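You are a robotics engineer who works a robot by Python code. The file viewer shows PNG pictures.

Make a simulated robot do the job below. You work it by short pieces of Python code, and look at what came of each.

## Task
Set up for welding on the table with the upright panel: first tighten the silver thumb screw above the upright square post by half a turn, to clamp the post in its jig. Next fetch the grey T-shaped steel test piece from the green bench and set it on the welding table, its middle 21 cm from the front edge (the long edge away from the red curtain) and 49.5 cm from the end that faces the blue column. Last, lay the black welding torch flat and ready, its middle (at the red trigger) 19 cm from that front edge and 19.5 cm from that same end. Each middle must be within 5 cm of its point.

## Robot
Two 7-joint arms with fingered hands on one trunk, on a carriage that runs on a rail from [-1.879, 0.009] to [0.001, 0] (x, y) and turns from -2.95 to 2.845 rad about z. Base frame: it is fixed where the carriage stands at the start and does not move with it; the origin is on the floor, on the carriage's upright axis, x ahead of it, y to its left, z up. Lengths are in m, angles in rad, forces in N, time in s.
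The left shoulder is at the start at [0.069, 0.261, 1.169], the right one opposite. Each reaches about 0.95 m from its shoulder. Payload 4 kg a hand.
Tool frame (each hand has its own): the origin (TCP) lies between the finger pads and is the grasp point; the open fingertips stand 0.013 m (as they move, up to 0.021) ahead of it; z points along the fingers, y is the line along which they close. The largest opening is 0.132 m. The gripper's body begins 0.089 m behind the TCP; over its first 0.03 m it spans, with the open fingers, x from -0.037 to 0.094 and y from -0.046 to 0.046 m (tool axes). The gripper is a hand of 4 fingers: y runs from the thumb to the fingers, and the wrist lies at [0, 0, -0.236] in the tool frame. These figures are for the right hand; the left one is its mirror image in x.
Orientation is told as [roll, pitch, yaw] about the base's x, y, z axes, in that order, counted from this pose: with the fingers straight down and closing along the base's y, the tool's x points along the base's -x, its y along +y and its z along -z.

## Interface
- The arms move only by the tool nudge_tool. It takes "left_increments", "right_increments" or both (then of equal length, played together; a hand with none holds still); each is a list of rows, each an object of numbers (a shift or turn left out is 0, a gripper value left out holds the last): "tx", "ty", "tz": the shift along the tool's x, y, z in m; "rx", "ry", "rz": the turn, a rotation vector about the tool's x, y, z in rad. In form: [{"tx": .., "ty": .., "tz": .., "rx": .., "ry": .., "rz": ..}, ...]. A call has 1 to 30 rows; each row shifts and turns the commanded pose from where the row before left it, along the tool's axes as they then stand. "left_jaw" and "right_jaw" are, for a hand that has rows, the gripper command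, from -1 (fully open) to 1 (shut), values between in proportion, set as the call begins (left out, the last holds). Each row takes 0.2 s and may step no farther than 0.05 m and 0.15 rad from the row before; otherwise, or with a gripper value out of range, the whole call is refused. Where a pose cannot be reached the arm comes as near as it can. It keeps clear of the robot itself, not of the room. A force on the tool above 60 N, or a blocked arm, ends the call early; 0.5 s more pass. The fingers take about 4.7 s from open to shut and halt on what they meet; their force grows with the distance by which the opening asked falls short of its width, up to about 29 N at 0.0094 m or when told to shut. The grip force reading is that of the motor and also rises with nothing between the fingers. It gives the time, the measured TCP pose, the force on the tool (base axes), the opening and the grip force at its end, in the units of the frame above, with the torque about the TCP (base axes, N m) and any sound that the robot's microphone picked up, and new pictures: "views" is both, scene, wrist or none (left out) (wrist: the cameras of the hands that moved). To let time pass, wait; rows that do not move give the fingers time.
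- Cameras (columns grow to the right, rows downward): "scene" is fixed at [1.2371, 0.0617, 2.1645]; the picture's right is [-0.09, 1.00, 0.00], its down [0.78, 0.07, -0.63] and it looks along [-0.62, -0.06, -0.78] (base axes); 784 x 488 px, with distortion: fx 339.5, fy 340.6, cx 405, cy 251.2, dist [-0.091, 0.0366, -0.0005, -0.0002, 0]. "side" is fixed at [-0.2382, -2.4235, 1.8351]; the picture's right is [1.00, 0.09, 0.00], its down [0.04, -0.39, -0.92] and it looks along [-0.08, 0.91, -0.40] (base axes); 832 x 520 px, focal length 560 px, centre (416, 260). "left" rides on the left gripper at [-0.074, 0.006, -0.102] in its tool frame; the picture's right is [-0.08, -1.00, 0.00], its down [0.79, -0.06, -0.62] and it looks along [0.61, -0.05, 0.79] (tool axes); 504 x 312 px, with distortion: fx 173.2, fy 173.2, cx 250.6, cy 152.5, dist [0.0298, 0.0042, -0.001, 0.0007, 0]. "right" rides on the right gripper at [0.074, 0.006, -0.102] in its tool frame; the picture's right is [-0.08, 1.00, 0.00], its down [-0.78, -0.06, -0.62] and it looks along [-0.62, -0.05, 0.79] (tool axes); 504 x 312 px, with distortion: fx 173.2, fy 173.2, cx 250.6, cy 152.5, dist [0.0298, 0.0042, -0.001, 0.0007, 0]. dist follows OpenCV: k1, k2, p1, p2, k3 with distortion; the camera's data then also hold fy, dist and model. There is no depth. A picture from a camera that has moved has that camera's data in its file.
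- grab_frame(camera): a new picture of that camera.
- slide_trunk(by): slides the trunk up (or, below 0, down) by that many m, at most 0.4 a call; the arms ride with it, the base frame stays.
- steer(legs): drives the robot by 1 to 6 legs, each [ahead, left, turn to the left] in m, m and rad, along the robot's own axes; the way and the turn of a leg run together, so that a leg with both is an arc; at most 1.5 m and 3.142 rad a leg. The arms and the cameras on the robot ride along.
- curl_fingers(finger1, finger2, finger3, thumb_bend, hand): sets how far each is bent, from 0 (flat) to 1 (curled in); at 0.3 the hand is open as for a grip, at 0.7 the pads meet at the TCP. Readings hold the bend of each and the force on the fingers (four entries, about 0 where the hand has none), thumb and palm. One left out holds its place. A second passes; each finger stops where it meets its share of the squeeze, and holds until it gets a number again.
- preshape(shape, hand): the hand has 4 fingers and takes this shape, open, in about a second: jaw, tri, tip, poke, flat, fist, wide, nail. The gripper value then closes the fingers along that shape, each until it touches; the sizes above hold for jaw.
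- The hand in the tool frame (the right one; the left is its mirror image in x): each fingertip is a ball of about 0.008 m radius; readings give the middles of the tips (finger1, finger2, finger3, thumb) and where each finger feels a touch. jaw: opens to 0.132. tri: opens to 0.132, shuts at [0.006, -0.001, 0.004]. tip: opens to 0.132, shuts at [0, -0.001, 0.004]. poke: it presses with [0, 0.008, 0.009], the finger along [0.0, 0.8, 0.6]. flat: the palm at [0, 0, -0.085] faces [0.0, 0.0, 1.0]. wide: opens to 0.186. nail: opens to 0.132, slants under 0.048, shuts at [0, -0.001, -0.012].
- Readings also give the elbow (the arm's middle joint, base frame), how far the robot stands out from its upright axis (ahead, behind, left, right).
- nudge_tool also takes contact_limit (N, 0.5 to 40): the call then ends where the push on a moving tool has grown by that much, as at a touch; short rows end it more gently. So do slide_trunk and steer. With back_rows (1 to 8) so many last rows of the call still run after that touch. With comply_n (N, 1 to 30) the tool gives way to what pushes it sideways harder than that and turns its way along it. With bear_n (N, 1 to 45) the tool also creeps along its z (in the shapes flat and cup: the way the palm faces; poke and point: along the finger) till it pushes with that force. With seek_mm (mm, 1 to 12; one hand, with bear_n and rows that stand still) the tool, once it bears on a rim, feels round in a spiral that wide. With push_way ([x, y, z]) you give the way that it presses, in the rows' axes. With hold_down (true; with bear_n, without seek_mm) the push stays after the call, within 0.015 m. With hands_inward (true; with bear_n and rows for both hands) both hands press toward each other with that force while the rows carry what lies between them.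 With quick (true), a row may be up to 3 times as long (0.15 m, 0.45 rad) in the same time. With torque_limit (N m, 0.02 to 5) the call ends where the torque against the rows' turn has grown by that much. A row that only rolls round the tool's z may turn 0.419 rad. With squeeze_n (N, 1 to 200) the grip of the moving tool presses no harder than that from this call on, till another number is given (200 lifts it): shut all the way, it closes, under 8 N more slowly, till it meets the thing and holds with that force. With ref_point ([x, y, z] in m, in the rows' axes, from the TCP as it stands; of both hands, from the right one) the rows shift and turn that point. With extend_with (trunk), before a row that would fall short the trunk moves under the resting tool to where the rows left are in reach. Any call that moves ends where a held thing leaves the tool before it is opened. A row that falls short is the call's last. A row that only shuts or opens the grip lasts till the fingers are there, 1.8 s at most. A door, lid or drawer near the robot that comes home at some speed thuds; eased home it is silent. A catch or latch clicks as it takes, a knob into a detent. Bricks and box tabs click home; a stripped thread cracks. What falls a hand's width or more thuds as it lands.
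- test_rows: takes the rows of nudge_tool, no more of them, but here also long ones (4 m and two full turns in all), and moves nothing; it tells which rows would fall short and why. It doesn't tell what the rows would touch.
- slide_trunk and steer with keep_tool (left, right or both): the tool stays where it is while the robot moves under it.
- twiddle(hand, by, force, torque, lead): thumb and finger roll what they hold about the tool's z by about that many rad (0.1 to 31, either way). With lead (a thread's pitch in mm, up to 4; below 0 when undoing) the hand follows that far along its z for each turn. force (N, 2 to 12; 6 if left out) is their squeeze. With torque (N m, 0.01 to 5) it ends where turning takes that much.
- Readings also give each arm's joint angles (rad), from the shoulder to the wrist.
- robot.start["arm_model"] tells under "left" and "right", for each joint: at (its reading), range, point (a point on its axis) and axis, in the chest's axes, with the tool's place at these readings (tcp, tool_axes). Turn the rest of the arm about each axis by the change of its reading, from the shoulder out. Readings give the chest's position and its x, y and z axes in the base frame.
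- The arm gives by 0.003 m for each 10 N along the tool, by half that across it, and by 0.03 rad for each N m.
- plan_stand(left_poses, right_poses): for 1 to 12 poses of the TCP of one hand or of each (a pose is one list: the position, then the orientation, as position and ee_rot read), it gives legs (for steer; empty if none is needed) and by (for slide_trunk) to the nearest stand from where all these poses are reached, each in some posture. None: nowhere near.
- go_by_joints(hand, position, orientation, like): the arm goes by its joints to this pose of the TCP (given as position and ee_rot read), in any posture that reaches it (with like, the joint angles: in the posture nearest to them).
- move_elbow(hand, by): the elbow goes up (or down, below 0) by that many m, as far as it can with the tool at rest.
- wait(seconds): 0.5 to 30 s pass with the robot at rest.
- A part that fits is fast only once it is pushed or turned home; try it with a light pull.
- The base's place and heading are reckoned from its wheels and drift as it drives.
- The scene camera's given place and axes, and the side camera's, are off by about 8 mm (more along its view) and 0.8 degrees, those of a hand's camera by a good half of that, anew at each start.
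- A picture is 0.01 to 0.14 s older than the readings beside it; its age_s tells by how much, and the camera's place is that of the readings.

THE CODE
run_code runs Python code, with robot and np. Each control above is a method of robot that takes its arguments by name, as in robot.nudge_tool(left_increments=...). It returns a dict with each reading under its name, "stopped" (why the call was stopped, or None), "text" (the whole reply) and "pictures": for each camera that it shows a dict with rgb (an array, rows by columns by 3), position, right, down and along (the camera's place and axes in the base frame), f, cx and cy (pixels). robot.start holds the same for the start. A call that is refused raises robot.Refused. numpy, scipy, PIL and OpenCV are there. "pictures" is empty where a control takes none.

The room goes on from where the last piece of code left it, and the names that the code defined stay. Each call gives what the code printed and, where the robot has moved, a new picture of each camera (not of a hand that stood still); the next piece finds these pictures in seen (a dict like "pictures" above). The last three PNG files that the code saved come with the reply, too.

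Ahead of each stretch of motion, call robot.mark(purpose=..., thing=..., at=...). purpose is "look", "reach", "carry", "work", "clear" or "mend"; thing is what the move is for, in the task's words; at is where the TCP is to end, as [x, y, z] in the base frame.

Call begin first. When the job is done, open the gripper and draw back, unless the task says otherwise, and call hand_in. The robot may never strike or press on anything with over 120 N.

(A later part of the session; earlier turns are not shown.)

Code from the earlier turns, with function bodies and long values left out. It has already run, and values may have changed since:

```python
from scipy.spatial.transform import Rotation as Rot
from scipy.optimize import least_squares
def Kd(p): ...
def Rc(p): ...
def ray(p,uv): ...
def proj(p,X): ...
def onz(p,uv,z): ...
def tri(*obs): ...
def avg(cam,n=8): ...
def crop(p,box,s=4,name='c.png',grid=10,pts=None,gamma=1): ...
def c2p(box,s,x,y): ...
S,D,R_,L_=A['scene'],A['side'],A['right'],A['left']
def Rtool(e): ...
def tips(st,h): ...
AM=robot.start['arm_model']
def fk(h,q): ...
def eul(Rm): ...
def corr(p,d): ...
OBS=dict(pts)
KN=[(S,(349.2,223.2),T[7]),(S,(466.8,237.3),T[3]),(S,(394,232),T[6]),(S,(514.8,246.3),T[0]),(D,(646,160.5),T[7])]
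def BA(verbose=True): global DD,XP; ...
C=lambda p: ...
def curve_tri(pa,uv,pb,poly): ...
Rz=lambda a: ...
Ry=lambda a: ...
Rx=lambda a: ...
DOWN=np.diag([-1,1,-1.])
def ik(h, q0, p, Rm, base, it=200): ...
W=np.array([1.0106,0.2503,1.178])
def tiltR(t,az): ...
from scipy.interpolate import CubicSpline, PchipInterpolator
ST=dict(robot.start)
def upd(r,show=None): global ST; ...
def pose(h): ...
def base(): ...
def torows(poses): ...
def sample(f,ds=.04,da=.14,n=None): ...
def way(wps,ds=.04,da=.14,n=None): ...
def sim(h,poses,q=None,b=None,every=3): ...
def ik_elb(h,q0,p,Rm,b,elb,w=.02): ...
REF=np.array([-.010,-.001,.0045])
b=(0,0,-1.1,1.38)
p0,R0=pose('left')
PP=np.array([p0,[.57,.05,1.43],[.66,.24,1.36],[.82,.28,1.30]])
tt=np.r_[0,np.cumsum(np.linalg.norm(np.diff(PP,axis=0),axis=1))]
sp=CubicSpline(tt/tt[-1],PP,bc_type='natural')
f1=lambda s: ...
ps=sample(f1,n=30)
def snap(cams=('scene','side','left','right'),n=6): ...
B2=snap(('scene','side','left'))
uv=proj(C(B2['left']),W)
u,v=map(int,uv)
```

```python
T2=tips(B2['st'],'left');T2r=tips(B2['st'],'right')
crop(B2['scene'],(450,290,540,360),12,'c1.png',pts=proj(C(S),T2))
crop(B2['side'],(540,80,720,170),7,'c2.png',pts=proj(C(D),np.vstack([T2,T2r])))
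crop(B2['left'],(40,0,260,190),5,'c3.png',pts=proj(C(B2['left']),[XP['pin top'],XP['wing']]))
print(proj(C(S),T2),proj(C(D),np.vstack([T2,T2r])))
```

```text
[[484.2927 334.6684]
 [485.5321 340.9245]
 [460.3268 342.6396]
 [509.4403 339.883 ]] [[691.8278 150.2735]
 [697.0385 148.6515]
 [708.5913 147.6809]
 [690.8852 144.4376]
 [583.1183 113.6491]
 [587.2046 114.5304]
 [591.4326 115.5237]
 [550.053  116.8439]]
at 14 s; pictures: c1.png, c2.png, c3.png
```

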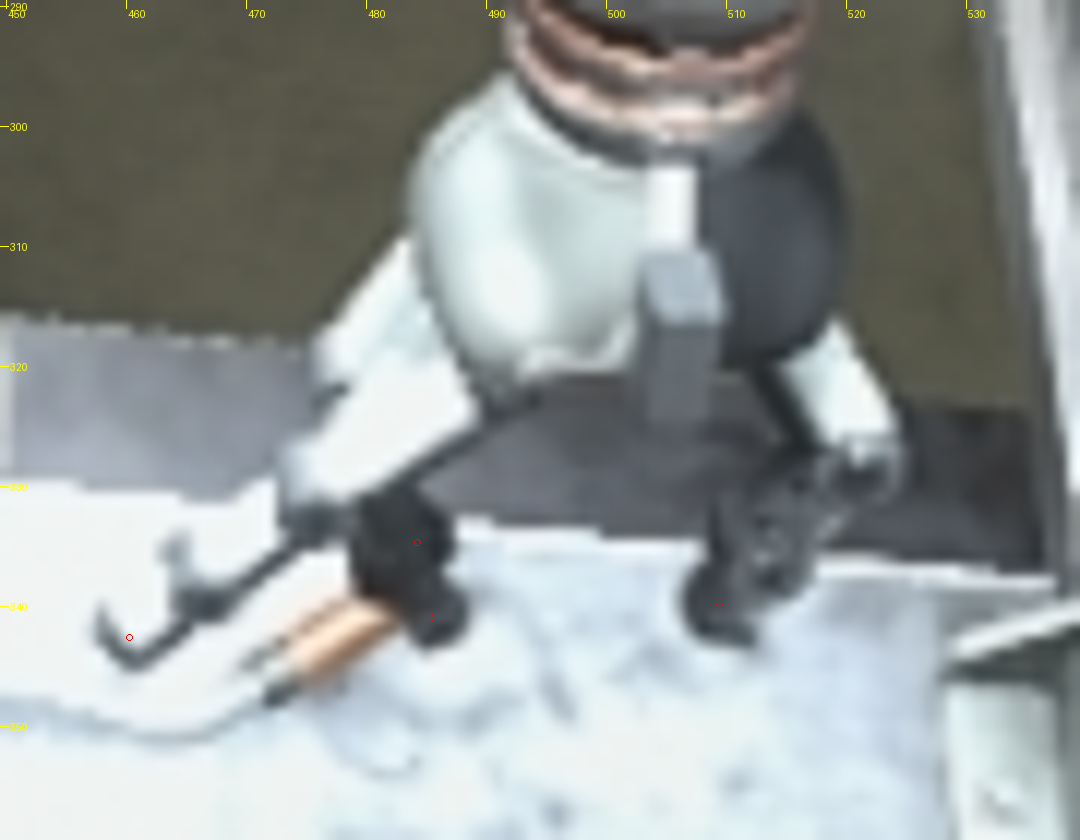

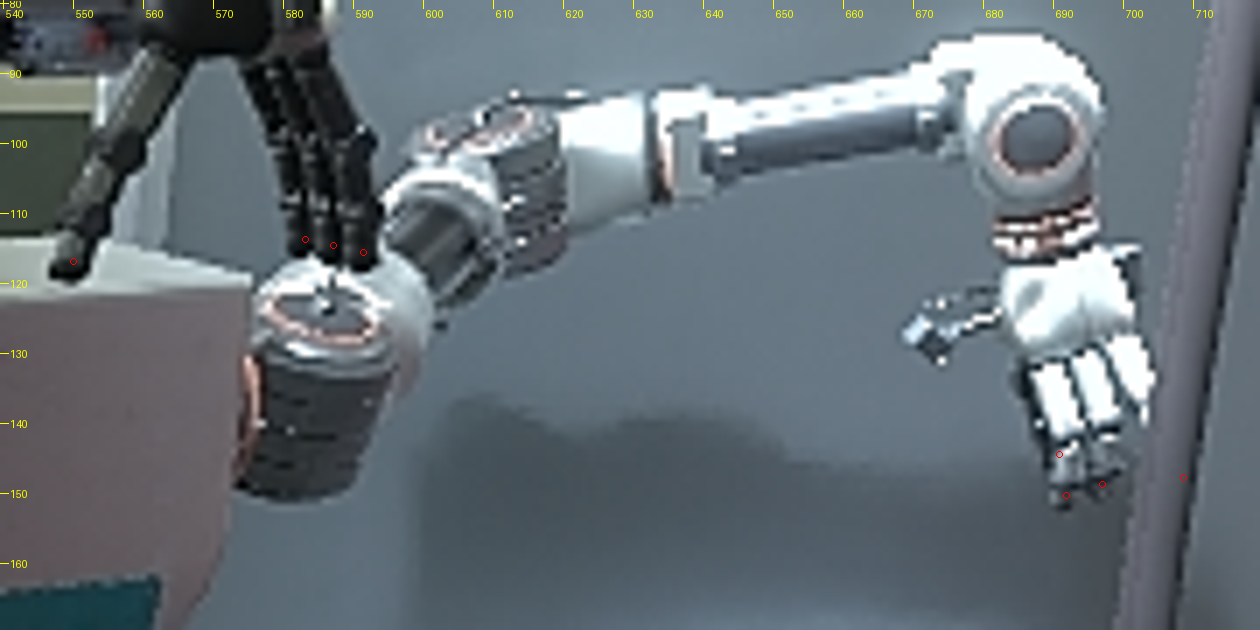

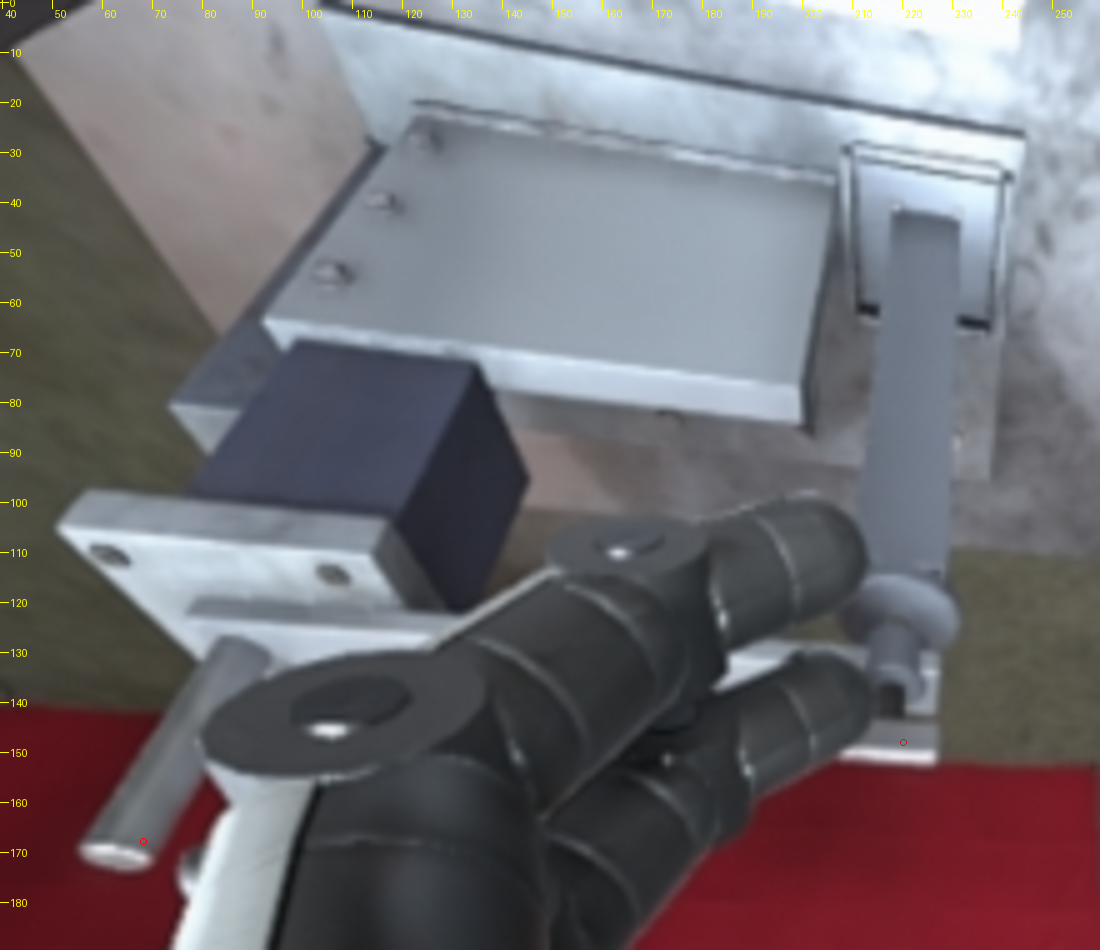

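```python
L2=B2['left']
OBS['pin top']=OBS['pin top']+[(L2,(62.8,170.5))]
OBS['wing']=[(S,(480,420.4)),(D,(732.7,172.8)),(L2,(217,150.7))]
OBS['h1']=[(S,(386.5,405.8)),(L2,(61.2,110.2))]
OBS['h2']=[(S,(408.8,408.2)),(L2,(106,114.3))]
KN+=[(S,(485.6,340.6),T2[1]),(S,(509.3,339.8),T2[3]),(S,(460.2,342.3),T2[2]),(D,(549.5,117),T2r[3]),(D,(591.2,116),T2r[2]),(D,(691.5,150.3),T2[0])]
BA()
W=XP['wing']-[0,0,.010]
print('wing bottom',[ (lambda o,d:o+d*(W[0]-.003-o[0])/d[0])(*ray(C(L2),uv)) for uv in [(217.6,142.7),(217.6,137),(226.8,143),(226.6,149.5)]])
RG=tiltR(.35,.25)@Rz(-np.pi/2)@DOWN
PG=W-RG@REF; PPRE=PG+np.array([-.012,-.003,.045])
for pp in (PPRE,PG):
    q,e,P=ik_elb('left',[0,1.8,-1.2,.5,0,1.3,2.8],pp,RG,base(),(0.6,.22,1.5));print(np.round(q,2),e,P[3])
qpre,e,P=ik_elb('left',[0,1.8,-1.2,.5,0,1.3,2.8],PPRE,RG,base(),(0.6,.22,1.5))
def jpath(h,q1,q0=None,b=None,n=8):
    b=b or base();q0=np.array(ST[h+'_joint angles'] if q0 is None else q0);c=np.array([b[0],b[1],b[3]]);B=Rz(b[2])
    for s in np.linspace(0,1,n+1):
        x,Rr,P,_=fk(h,q0+(np.array(q1)-q0)*s);print(round(s,2),np.round(B@x+c,3),'z',np.round((B@Rr)[:,2],2),'elb',np.round(B@P[3]+c,2),'wr',np.round(B@P[5]+c,2))
jpath('left',qpre)
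```

```text
scene [ 0.0034 -0.0032  0.0039  0.0006  0.0021  0.0063]
side [-0.0005 -0.0006  0.0031 -0.0025 -0.0058 -0.0003]
left [ 0.0011 -0.0014  0.0046 -0.0001 -0.0023  0.0046]
right [-0.0039 -0.0002 -0.0019 -0.0006  0.0053 -0.0012]
corner [ 0.5578 -0.2047  0.7966] [0.0026 0.0031 0.0038] [[-0.6, 0.2], [-0.8, -0.4], [-0.1, -0.4], [-0.1, -0.6]]
nozzle [0.5932 0.3473 0.8138] [0.0028 0.0034 0.0046] [[-0.0, -0.3], [0.5, 0.4], [0.2, -0.0]]
pin top [1.0143 0.016  1.234 ] [0.0019 0.0019 0.0023] [[0.1, 0.2], [-0.2, -0.2], [-0.2, 0.2], [0.0, -0.1]]
wing [1.0112 0.248  1.1857] [0.002  0.0017 0.0024] [[-0.1, -0.1], [0.3, -0.1], [0.1, -0.1]]
brass [0.6457 0.1851 0.8075] [0.0028 0.0035 0.0061] [[0.6, -0.2], [-0.4, 0.1]]
bench c1 [-1.2353 -0.3655  0.6848] [0.0072 0.0088 0.008 ] [[0.0, -0.0], [0.0, 0.0]]
pipe knee [-0.6437 -0.6336  1.3798] [0.0039 0.0067 0.0039] [[-0.0, 0.1], [-0.0, -0.1]]
bottle top [-0.7209 -1.3701  0.9124] [0.0047 0.0074 0.0065] [[-0.0, 0.1], [-0.0, -0.0]]
T top far [-1.2294 -1.0013  0.7391] [0.0075 0.0084 0.0081] [[-0.0, 0.0], [-0.0, -0.0]]
T top near [-1.0935 -1.0559  0.738 ] [0.0067 0.0082 0.008 ] [[0.2, -0.7], [0.1, 0.2]]
brush end [-1.1683 -0.4704  0.7268] [0.0068 0.0085 0.0078] [[-0.1, 0.6], [-0.1, -0.2]]
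cab [0.4612 0.2029 0.7341] [0.0029 0.0027 0.0045] [[0.1, 0.3], [0.8, 0.1], [-0.1, 0.6]]
panel top [0.2045 0.5916 1.6913] [0.0042 0.0035 0.0032] [[-0.0, 0.1], [-0.1, -0.1]]
panel bot [0.194  0.5993 0.7678] [0.0189 0.014  0.0296] [[-0.3, 0.2], [-0.2, 0.2]]
pipe nip [-0.5853 -0.4274  1.4953] [0.0039 0.0062 0.0037] [[0.0, -0.1], [0.0, 0.1]]
pipe sleeve [-0.6453 -0.6379  1.1634] [0.004  0.0067 0.0044] [[-0.0, 0.1], [-0.0, -0.1]]
h1 [ 0.9848 -0.0106  1.1372] [0.0021 0.0023 0.0031] [[-0.1, -0.1], [0.1, 0.0]]
h2 [0.9853 0.0539 1.1377] [0.0021 0.002  0.003 ] [[-0.1, -0.1], [0.1, 0.0]]
[[0.9, 0.2], [1.1, -0.5], [-0.9, -0.0], [-0.8, -0.3], [-0.7, 0.7], [0.1, 0.2], [0.3, -0.1], [0.3, 0.2], [0.3, 0.1], [-0.1, -0.2], [0.0, 0.2]]
wing bottom [array([1.0082, 0.2479, 1.169 ]), array([1.0082, 0.247 , 1.1549]), array([1.0082, 0.2659, 1.1685]), array([1.0082, 0.266 , 1.184 ])]
[-0.    1.95 -1.19  0.63 -0.37  1.01  2.9 ] 7.1902601544851e-06 [0.5876 0.2074 1.4893]
[-0.26  1.89 -1.2   0.59 -0.06  0.94  2.8 ] 4.4182631665235e-05 [0.6029 0.1899 1.463 ]
0.0 [0.824 0.281 1.302] z [ 0.33  0.09 -0.94] elb [0.44 0.38 1.46] wr [0.75 0.26 1.52]
0.12 [0.839 0.263 1.297] z [ 0.28  0.05 -0.96] elb [0.46 0.36 1.48] wr [0.77 0.25 1.52]
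0.25 [0.857 0.248 1.289] z [ 0.24  0.03 -0.97] elb [0.48 0.33 1.5 ] wr [0.8  0.24 1.52]
0.38 [0.876 0.236 1.279] z [ 0.21  0.01 -0.98] elb [0.5  0.31 1.51] wr [0.83 0.23 1.51]
0.5 [0.898 0.23  1.268] z [ 0.21 -0.   -0.98] elb [0.52 0.29 1.52] wr [0.85 0.23 1.5 ]
0.62 [0.922 0.228 1.256] z [ 0.22  0.   -0.98] elb [0.54 0.26 1.52] wr [0.87 0.23 1.49]
0.75 [0.947 0.232 1.244] z [ 0.24  0.02 -0.97] elb [0.56 0.24 1.51] wr [0.89 0.23 1.47]
0.88 [0.973 0.241 1.234] z [ 0.28  0.04 -0.96] elb [0.57 0.22 1.5 ] wr [0.91 0.23 1.46]
1.0 [0.998 0.255 1.226] z [ 0.33  0.08 -0.94] elb [0.59 0.21 1.49] wr [0.92 0.23 1.45]
at 14 s; pictures: none, as the robot has not moved
```

```python
W=np.array([1.0112,.248,1.177]);PG=W-RG@REF; PPRE=PG+np.array([-.008,-.002,.042])
r=upd(robot.go_by_joints(hand='left',position=PPRE.tolist(),orientation=eul(RG).tolist(),like=[-.15,1.97,-1.2,.65,-.15,.98,2.83]),'left')
B3=snap(('scene','side','left'))
wingpts=np.array([[W[0],W[1]+a,z] for a in(-.018,0,.018) for z in (1.169,1.185)])
uv=proj(C(B3['left']),W);print(uv)
u,v=map(int,uv)
crop(B3['left'],(u-60,v-50,u+60,v+50),9,'c1.png',pts=proj(C(B3['left']),wingpts))
crop(B3['side'],(690,130,770,200),12,'c2.png',pts=proj(C(D),tips(ST,'left')))
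```

```text
t 16.7 stopped None base [-0.0019, 0.0045, -1.1] chest [-0.0018, -0.0002, 1.3786]
  left {'position': [1.0015, 0.2568, 1.2247], 'ee_rot': [0.342, 0.086, -1.552], 'force': [-0.5, -0.3, 0.3], 'wrist_torque': [0.02, -0.02, 0.02], 'finger_gap': 0.0459, 'grasp_force': 0.0, 'shape': 'tri', 'bend': [0.56, 0.56, 0.01, 0.56], 'finger forces': [0.0, 0.0, 0.0, 0.0, 0.0, 0.0], 'fingertips': [[-0.023, 0.0317, 0.0061], [0.0004, 0.0317, 0.0062], [0.0228, 0.1032, -0.0122], [-0.0002, -0.0334, 0.0042]], 'joint angles': [-0.134, 1.965, -1.248, 0.635, -0.145, 0.984, 2.827], 'elbow': [0.5937, 0.1939, 1.4933]}
[257.9557 104.8382]
at 17 s; pictures: scene, left, side, c1.png, c2.png
```

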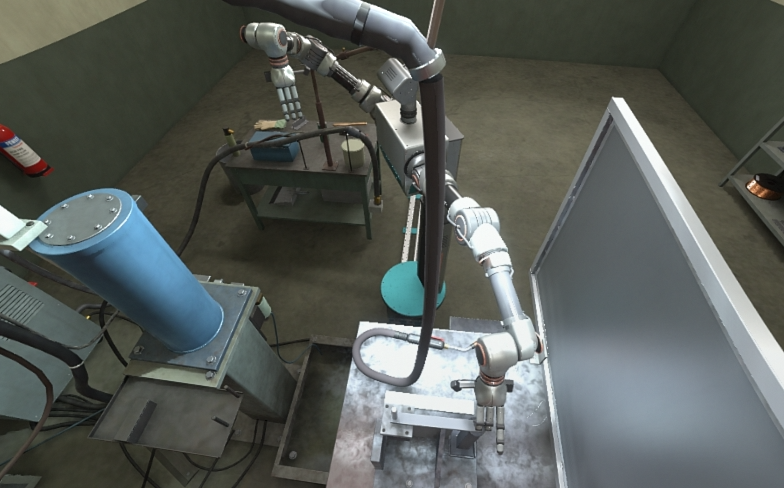

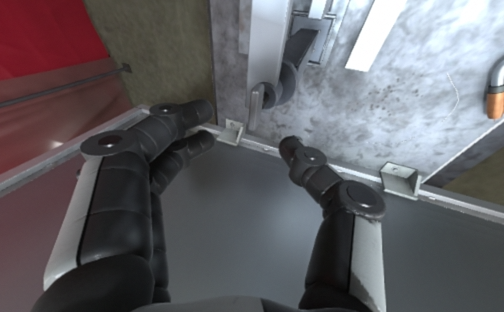

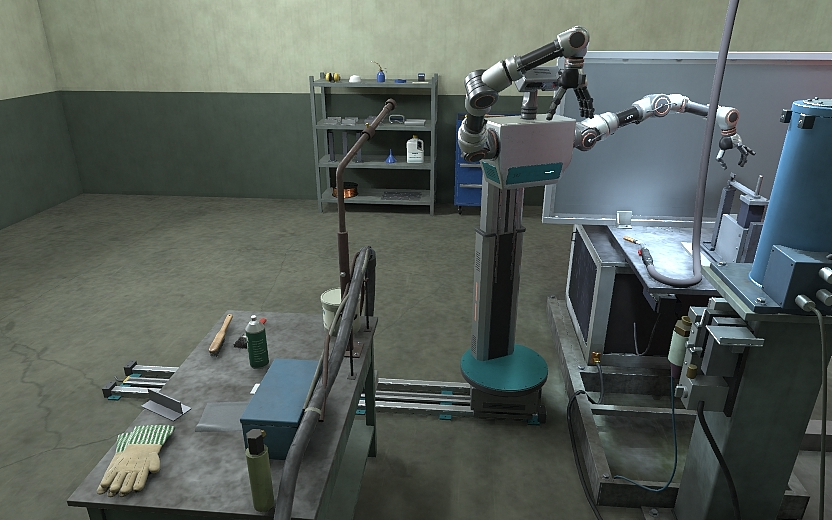

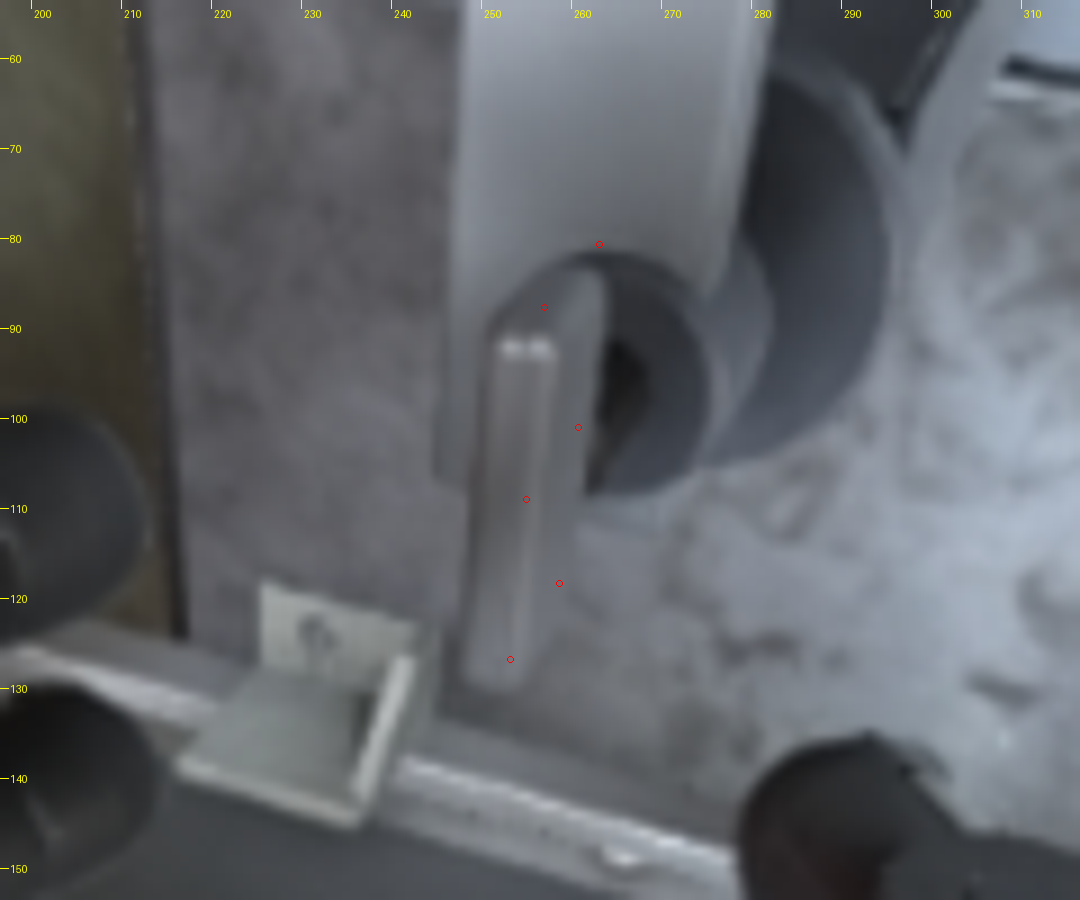

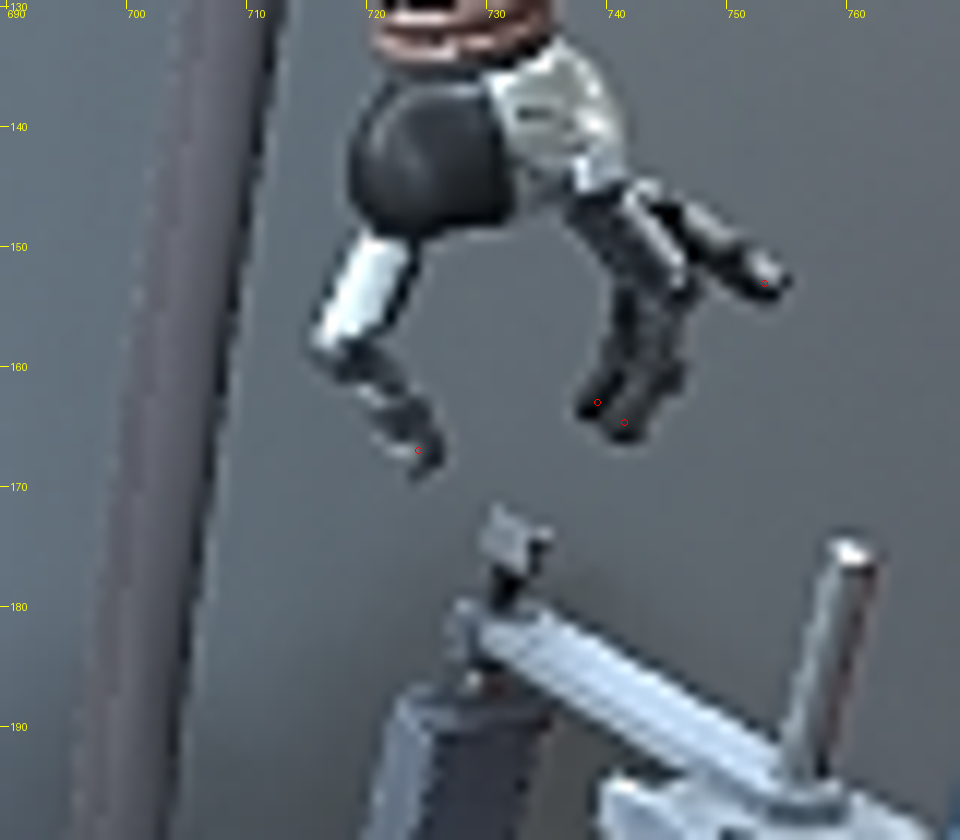

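```python
L3=B3['left']
OBS['wing'].append((L3,(252.9,112.3)))
T3=tips(ST,'left')
KN+=[(D,(724.5,167.3),T3[3]),(D,(741.5,164.7),T3[0]),(D,(753.3,153),T3[2])]
BA(False);print(DD,XP['wing'],[np.round(proj(C(p),XP['wing'])-uv,1) for p,uv in OBS['wing']])
print(onz(C(L3),(254.8,91),XP['wing'][2]),onz(C(L3),(251.3,130),XP['wing'][2]))
circ=[]
for t in T3[[0,1,3]]:
    v=t-C(L3)['position'];v/=np.linalg.norm(v);a=np.cross(v,[0,0,1]);a/=np.linalg.norm(a);b=np.cross(v,a)
    circ+=[t+.008*(a*np.cos(k)+b*np.sin(k)) for k in np.linspace(0,6.28,16)]
crop(L3,(170,80,320,180),7,'c1.png',pts=proj(C(L3),circ),gamma=.7)
W=XP['wing']-[0,0,.0085];PG=W-RG@REF
ps=way([pose('left'),(PG,RG)],ds=.015)
turn=[(W-RG@Rz(a)@REF,RG@Rz(a)) for a in np.linspace(0,3.3,25)]
print(robot.test_rows(left_increments=torows(ps+turn[1:]))['text'])
```

```text
{'scene': array([ 0.0043, -0.0031,  0.0038,  0.0007,  0.0028,  0.0068]), 'side': array([ 0.    , -0.0006,  0.0033, -0.0024, -0.0057,  0.0001]), 'left': array([ 0.0028, -0.0024,  0.0038,  0.0014, -0.0016,  0.0062]), 'right': array([-0.0038, -0.0001, -0.0016, -0.0005,  0.005 , -0.0008])} [1.0109 0.2494 1.1857] [array([ 0.2, -0.2]), array([ 0.2, -0.1]), array([0.2, 0.1]), array([ 0.1, -0.2])]
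[1.011  0.2311 1.1857] [1.011  0.2679 1.1857]
every row is in reach
left fingertips at the last pose, as now bent (base frame): [[0.985, 0.266, 1.167], [0.982, 0.244, 1.164], [0.905, 0.232, 1.156], [1.041, 0.232, 1.186]]
at 17 s; pictures: scene, side, c1.png
```

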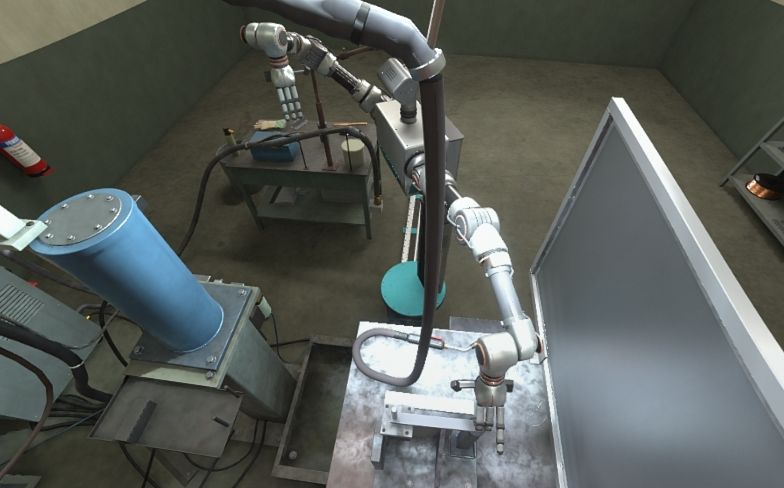

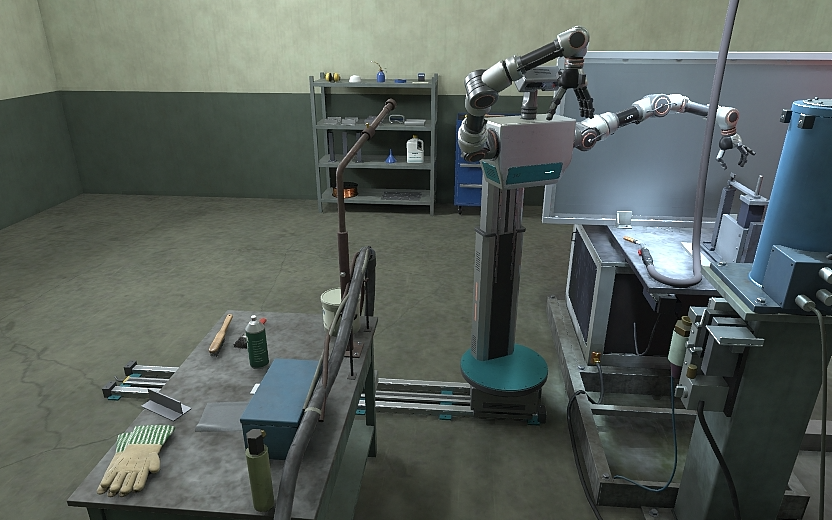

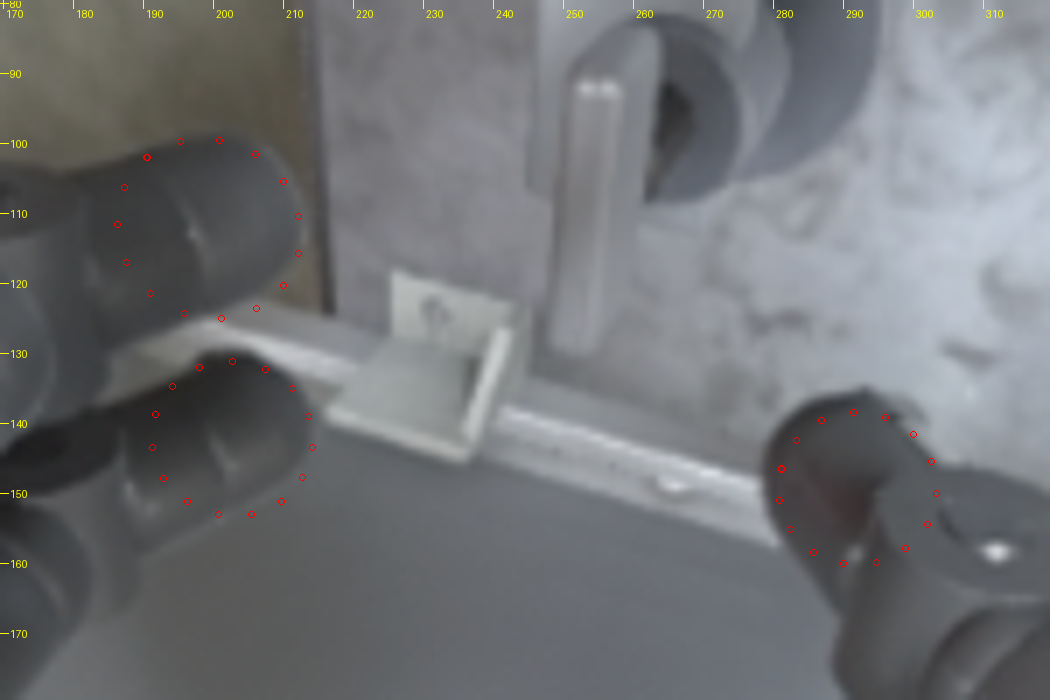

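```python
W=np.array([1.011,.2494,1.1768]);PG=W-RG@REF
robot.mark(purpose='reach',thing='silver thumb screw',at=PG.tolist())
ps=way([pose('left'),(PG,RG)],ds=.012)
r=upd(robot.nudge_tool(left_increments=torows(ps),left_jaw=0.6),'left')
if r['stopped'] is None:
    r=upd(robot.nudge_tool(left_increments=[{},{},{}],left_jaw=1,squeeze_n=14),'left')
print(tips(ST,'left'))
B4=snap(('side','left'))
crop(B4['left'],(170,70,320,190),7,'c1.png',gamma=.7)
crop(B4['side'],(690,130,770,200),12,'c2.png')
```

```text
t 18.6 stopped None base [-0.0019, 0.0046, -1.1] chest [-0.0014, -0.0002, 1.3786]
  left {'position': [1.0128, 0.2597, 1.1825], 'ee_rot': [0.341, 0.084, -1.555], 'force': [-0.3, -0.6, 0.2], 'wrist_torque': [-0.02, -0.02, -0.01], 'finger_gap': 0.0268, 'grasp_force': 0.1, 'shape': 'tri', 'bend': [0.62, 0.62, 0.03, 0.62], 'finger forces': [0.0, 0.0, 0.0, 0.0, 0.1, 0.0], 'fingertips': [[-0.0231, 0.0217, 0.005], [0.0003, 0.0214, 0.005], [0.0231, 0.0993, -0.0087], [-0.0006, -0.0227, 0.0042]], 'joint angles': [-0.227, 1.868, -1.169, 0.548, -0.134, 0.967, 2.817], 'elbow': [0.5999, 0.1935, 1.4548]}
["left joints allow a turn about the tool's z of: [5.934, -0.175]"]
t 20.9 stopped None base [-0.0019, 0.0046, -1.1] chest [-0.0014, -0.0002, 1.3786]
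  left {'position': [1.0105, 0.2583, 1.1826], 'ee_rot': [0.341, 0.086, -1.554], 'force': [-0.5, -0.1, 0.1], 'mean force': [-0.58, -0.09, -0.01], 'wrist_torque': [0.01, 0.09, 0.01], 'finger_gap': 0.004, 'grasp_force': 14.3, 'shape': 'tri', 'bend': [0.7, 0.69, 0.23, 0.68], 'finger forces': [4.7, 6.8, 0.0, 0.0, 12.6, 0.0], 'fingertips': [[-0.0236, 0.0087, 0.0049], [0.0002, 0.0097, 0.0048], [0.0226, 0.0816, 0.0012], [0.0002, -0.0109, 0.0032]], 'touch': [[-0.0228, 0.0025, 0.0022], [-0.0007, 0.004, 0.0035], None, [-0.0016, -0.0054, 0.0053]], 'joint angles': [-0.229, 1.868, -1.169, 0.548, -0.134, 0.969, 2.819], 'elbow': [0.5999, 0.1935, 1.4548]}
['left_mean force: [-0.58, -0.09, -0.01]', 'left_touch: [[-0.0228, 0.0025, 0.0022], [-0.0007, 0.004, 0.0035], -, [-0.0016, -0.0054, 0.0053]]', 'right_mean force: [0.1, 0.04, 0.08]', "left joints allow a turn about the tool's z of: [5.934, -0.175]"]
[[1.0207 0.2351 1.1789]
 [1.0212 0.2588 1.1813]
 [1.0875 0.2799 1.2106]
 [1.0013 0.2589 1.176 ]]
at 21 s; pictures: scene, left, side, c1.png, c2.png
```

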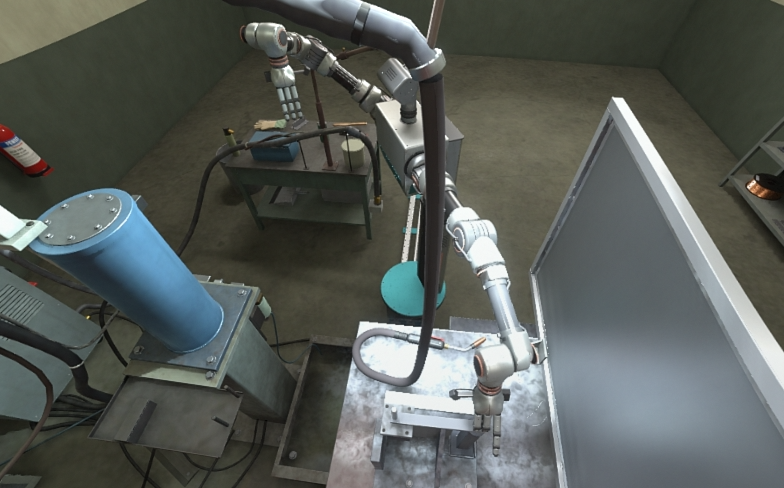

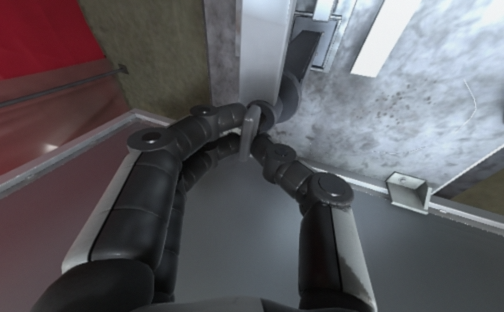

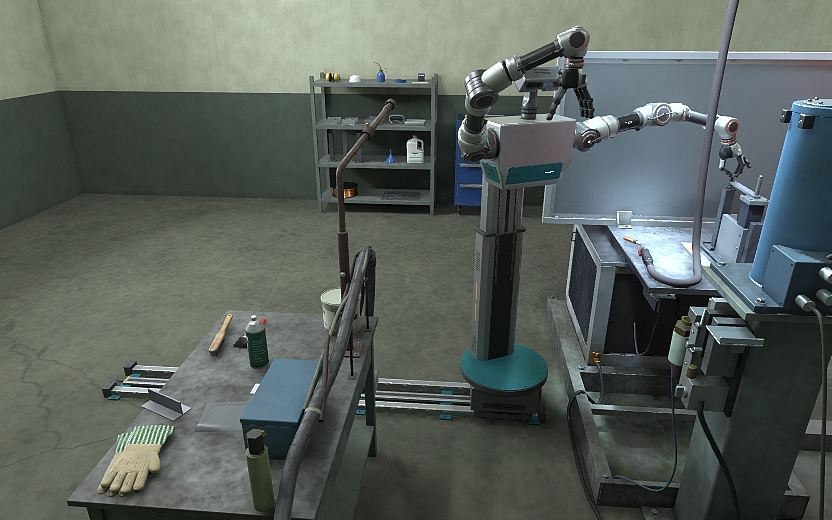

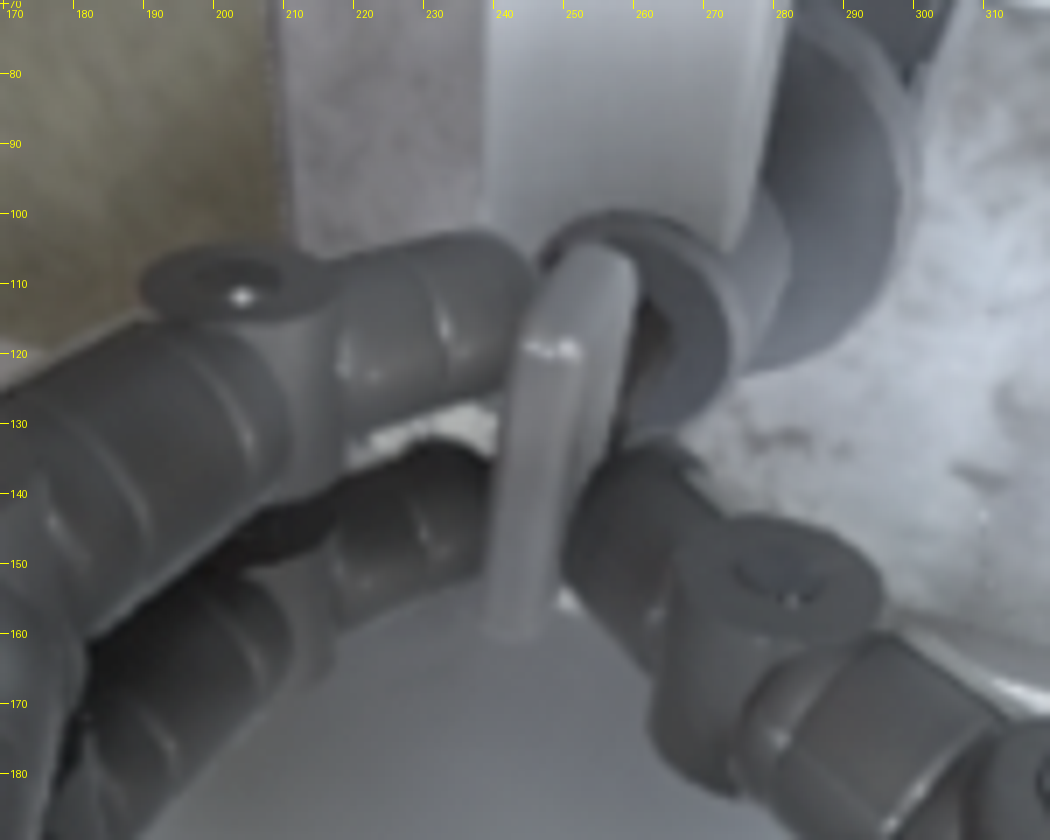

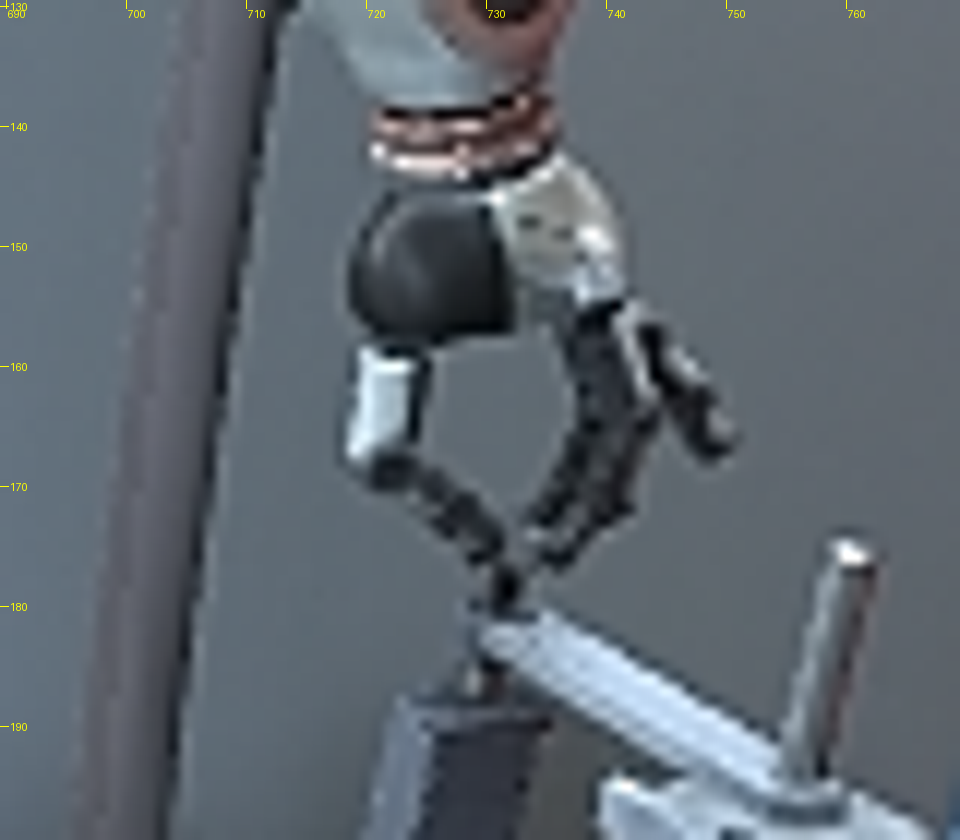

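```python
robot.mark(purpose='work',thing='silver thumb screw',at=[1.008,0.240,1.180])
REF2=[-.0095,-.0008,.0043]
def turnrows(total,n,dw):
    R0=pose('left')[1]
    return torows([(np.array(dw)*s,R0@Rz(total*s)) for s in np.linspace(0,1,n+1)])
r=upd(robot.nudge_tool(left_increments=turnrows(np.pi/2,13,[0,0,-.0012]),ref_point=REF2,torque_limit=0.6),'left')
print(tips(ST,'left'))
B5=snap(('side','left'))
crop(B5['left'],(170,70,320,190),7,'c1.png',gamma=.7)
```

```text
t 24.1 stopped None base [-0.0019, 0.0046, -1.1] chest [-0.0008, -0.0002, 1.3787]
  left {'position': [1.0198, 0.2497, 1.1822], 'ee_rot': [-0.088, 0.336, 3.12], 'force': [-0.8, 2.4, -0.2], 'wrist_torque': [-0.02, 0.02, 0.09], 'finger_gap': 0.0037, 'grasp_force': 13.9, 'shape': 'tri', 'bend': [0.71, 0.7, 0.26, 0.69], 'finger forces': [4.1, 7.5, 0.0, 0.0, 14.0, 0.1], 'fingertips': [[-0.023, 0.0076, 0.0046], [0.0004, 0.008, 0.0044], [0.0229, 0.0779, 0.0044], [0.0002, -0.0118, 0.0038]], 'touch': [[-0.0236, 0.0007, 0.0046], [-0.0003, 0.0037, 0.0046], None, [-0.0008, -0.0059, 0.0035]], 'joint angles': [-0.297, 1.792, -0.923, 0.398, -0.328, 1.061, 1.288], 'elbow': [0.6075, 0.1894, 1.4274]}
['left_touch: [[-0.0236, 0.0007, 0.0046], [-0.0003, 0.0037, 0.0046], -, [-0.0008, -0.0059, 0.0035]]', "left joints allow a turn about the tool's z of: [4.363, -1.745]"]
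[[0.9997 0.243  1.1697]
 [1.0217 0.2421 1.1775]
 [1.0434 0.172  1.1791]
 [1.0212 0.2618 1.1797]]
at 24 s; pictures: scene, left, side, c1.png
```

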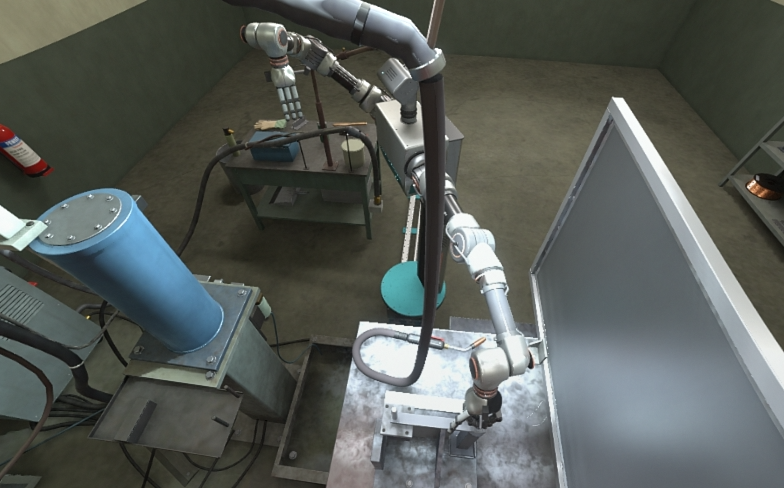

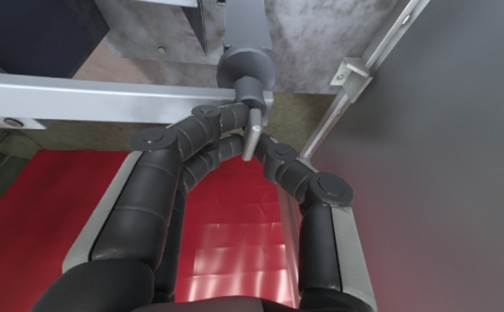

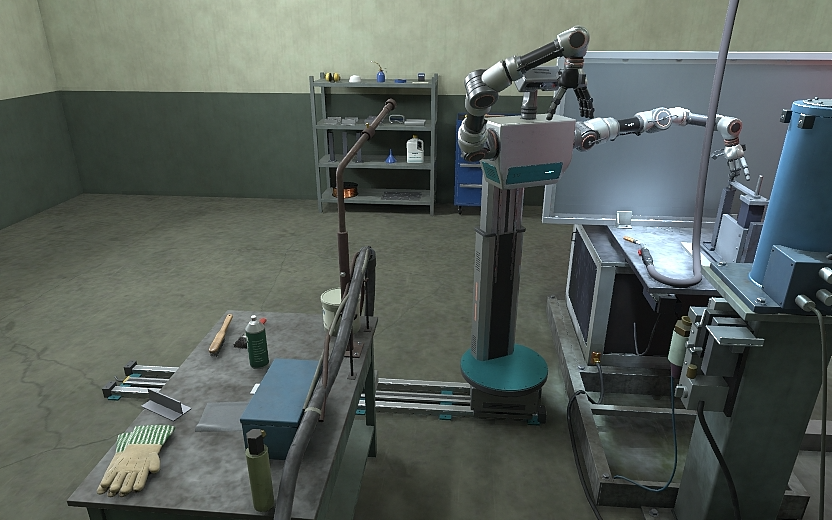

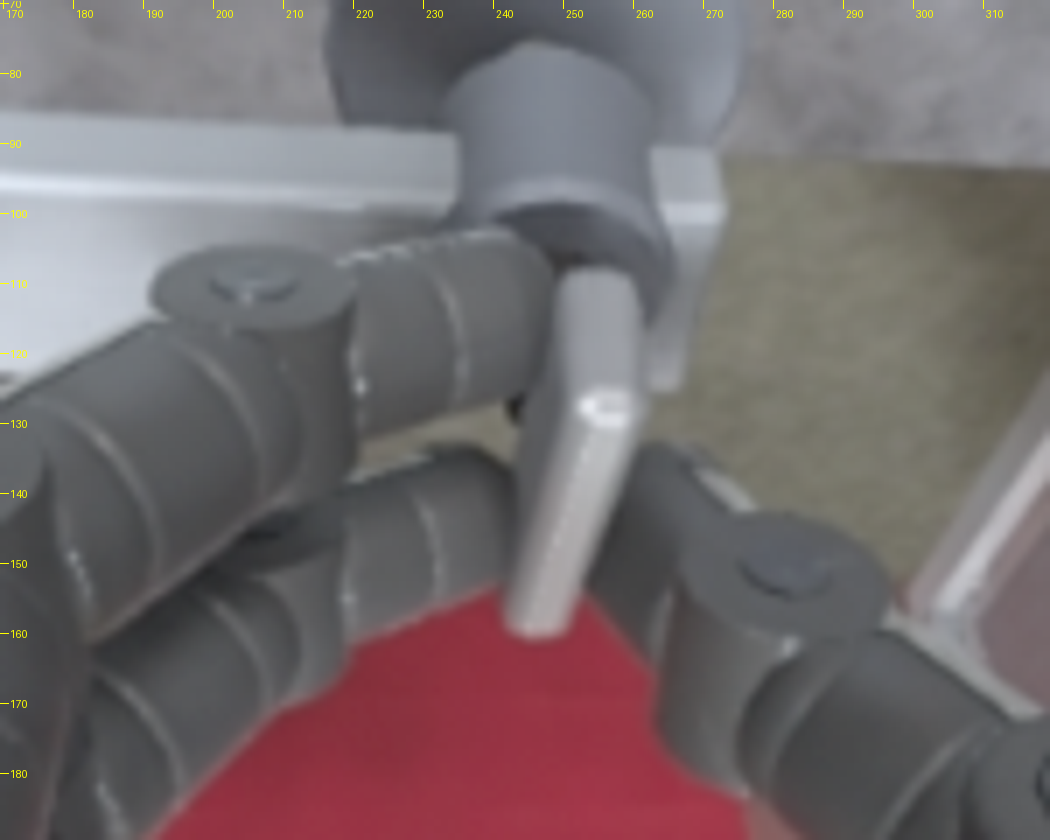

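```python
a,b=onz(C(B5['left']),(256.2,129),1.1853),onz(C(B5['left']),(246,160.3),1.1853);print(a,b,np.degrees(np.arctan2(*(b-a)[[1,0]])))
r=upd(robot.nudge_tool(left_increments=turnrows(np.pi/2+.04,13,[0,.001,.001]),ref_point=REF2,torque_limit=0.6),'left')
print(tips(ST,'left'))
B6=snap(('side','left'))
crop(B6['left'],(170,70,320,190),7,'c1.png',gamma=.7)
```

```text
[0.9929 0.2503 1.1853] [1.0283 0.2467 1.1853] -5.8035811656184615
t 27.0 stopped None base [-0.0018, 0.0046, -1.1] chest [-0.0004, -0.0003, 1.3787]
  left {'position': [1.012, 0.2411, 1.1812], 'ee_rot': [-0.33, -0.097, 1.553], 'force': [2.3, 2.6, 1.5], 'wrist_torque': [-0.11, 0.14, 0.24], 'finger_gap': 0.0048, 'grasp_force': 14.1, 'shape': 'tri', 'bend': [0.68, 0.7, 0.26, 0.68], 'finger forces': [6.8, 7.9, 0.1, 0.0, 16.0, 0.0], 'fingertips': [[-0.0237, 0.0124, 0.0056], [-0.0003, 0.0094, 0.0044], [0.0229, 0.0779, 0.0044], [-0.0002, -0.0131, 0.0045]], 'touch': [[-0.0244, 0.0057, 0.0082], [-0.0024, 0.004, 0.0079], None, [0.0, -0.0074, 0.0006]], 'joint angles': [-0.058, 1.81, -0.958, 0.499, -0.571, 1.038, -0.223], 'elbow': [0.6031, 0.2013, 1.4404]}
['left_touch: [[-0.0244, 0.0057, 0.0082], [-0.0024, 0.004, 0.0079], -, [0.0, -0.0074, 0.0006]]', "left joints allow a turn about the tool's z of: [2.793, -3.665]"]
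[[1.0025 0.2658 1.1742]
 [1.0046 0.2422 1.1741]
 [0.9394 0.2224 1.1497]
 [1.0259 0.2411 1.1812]]
at 27 s; pictures: scene, left, side, c1.png
```

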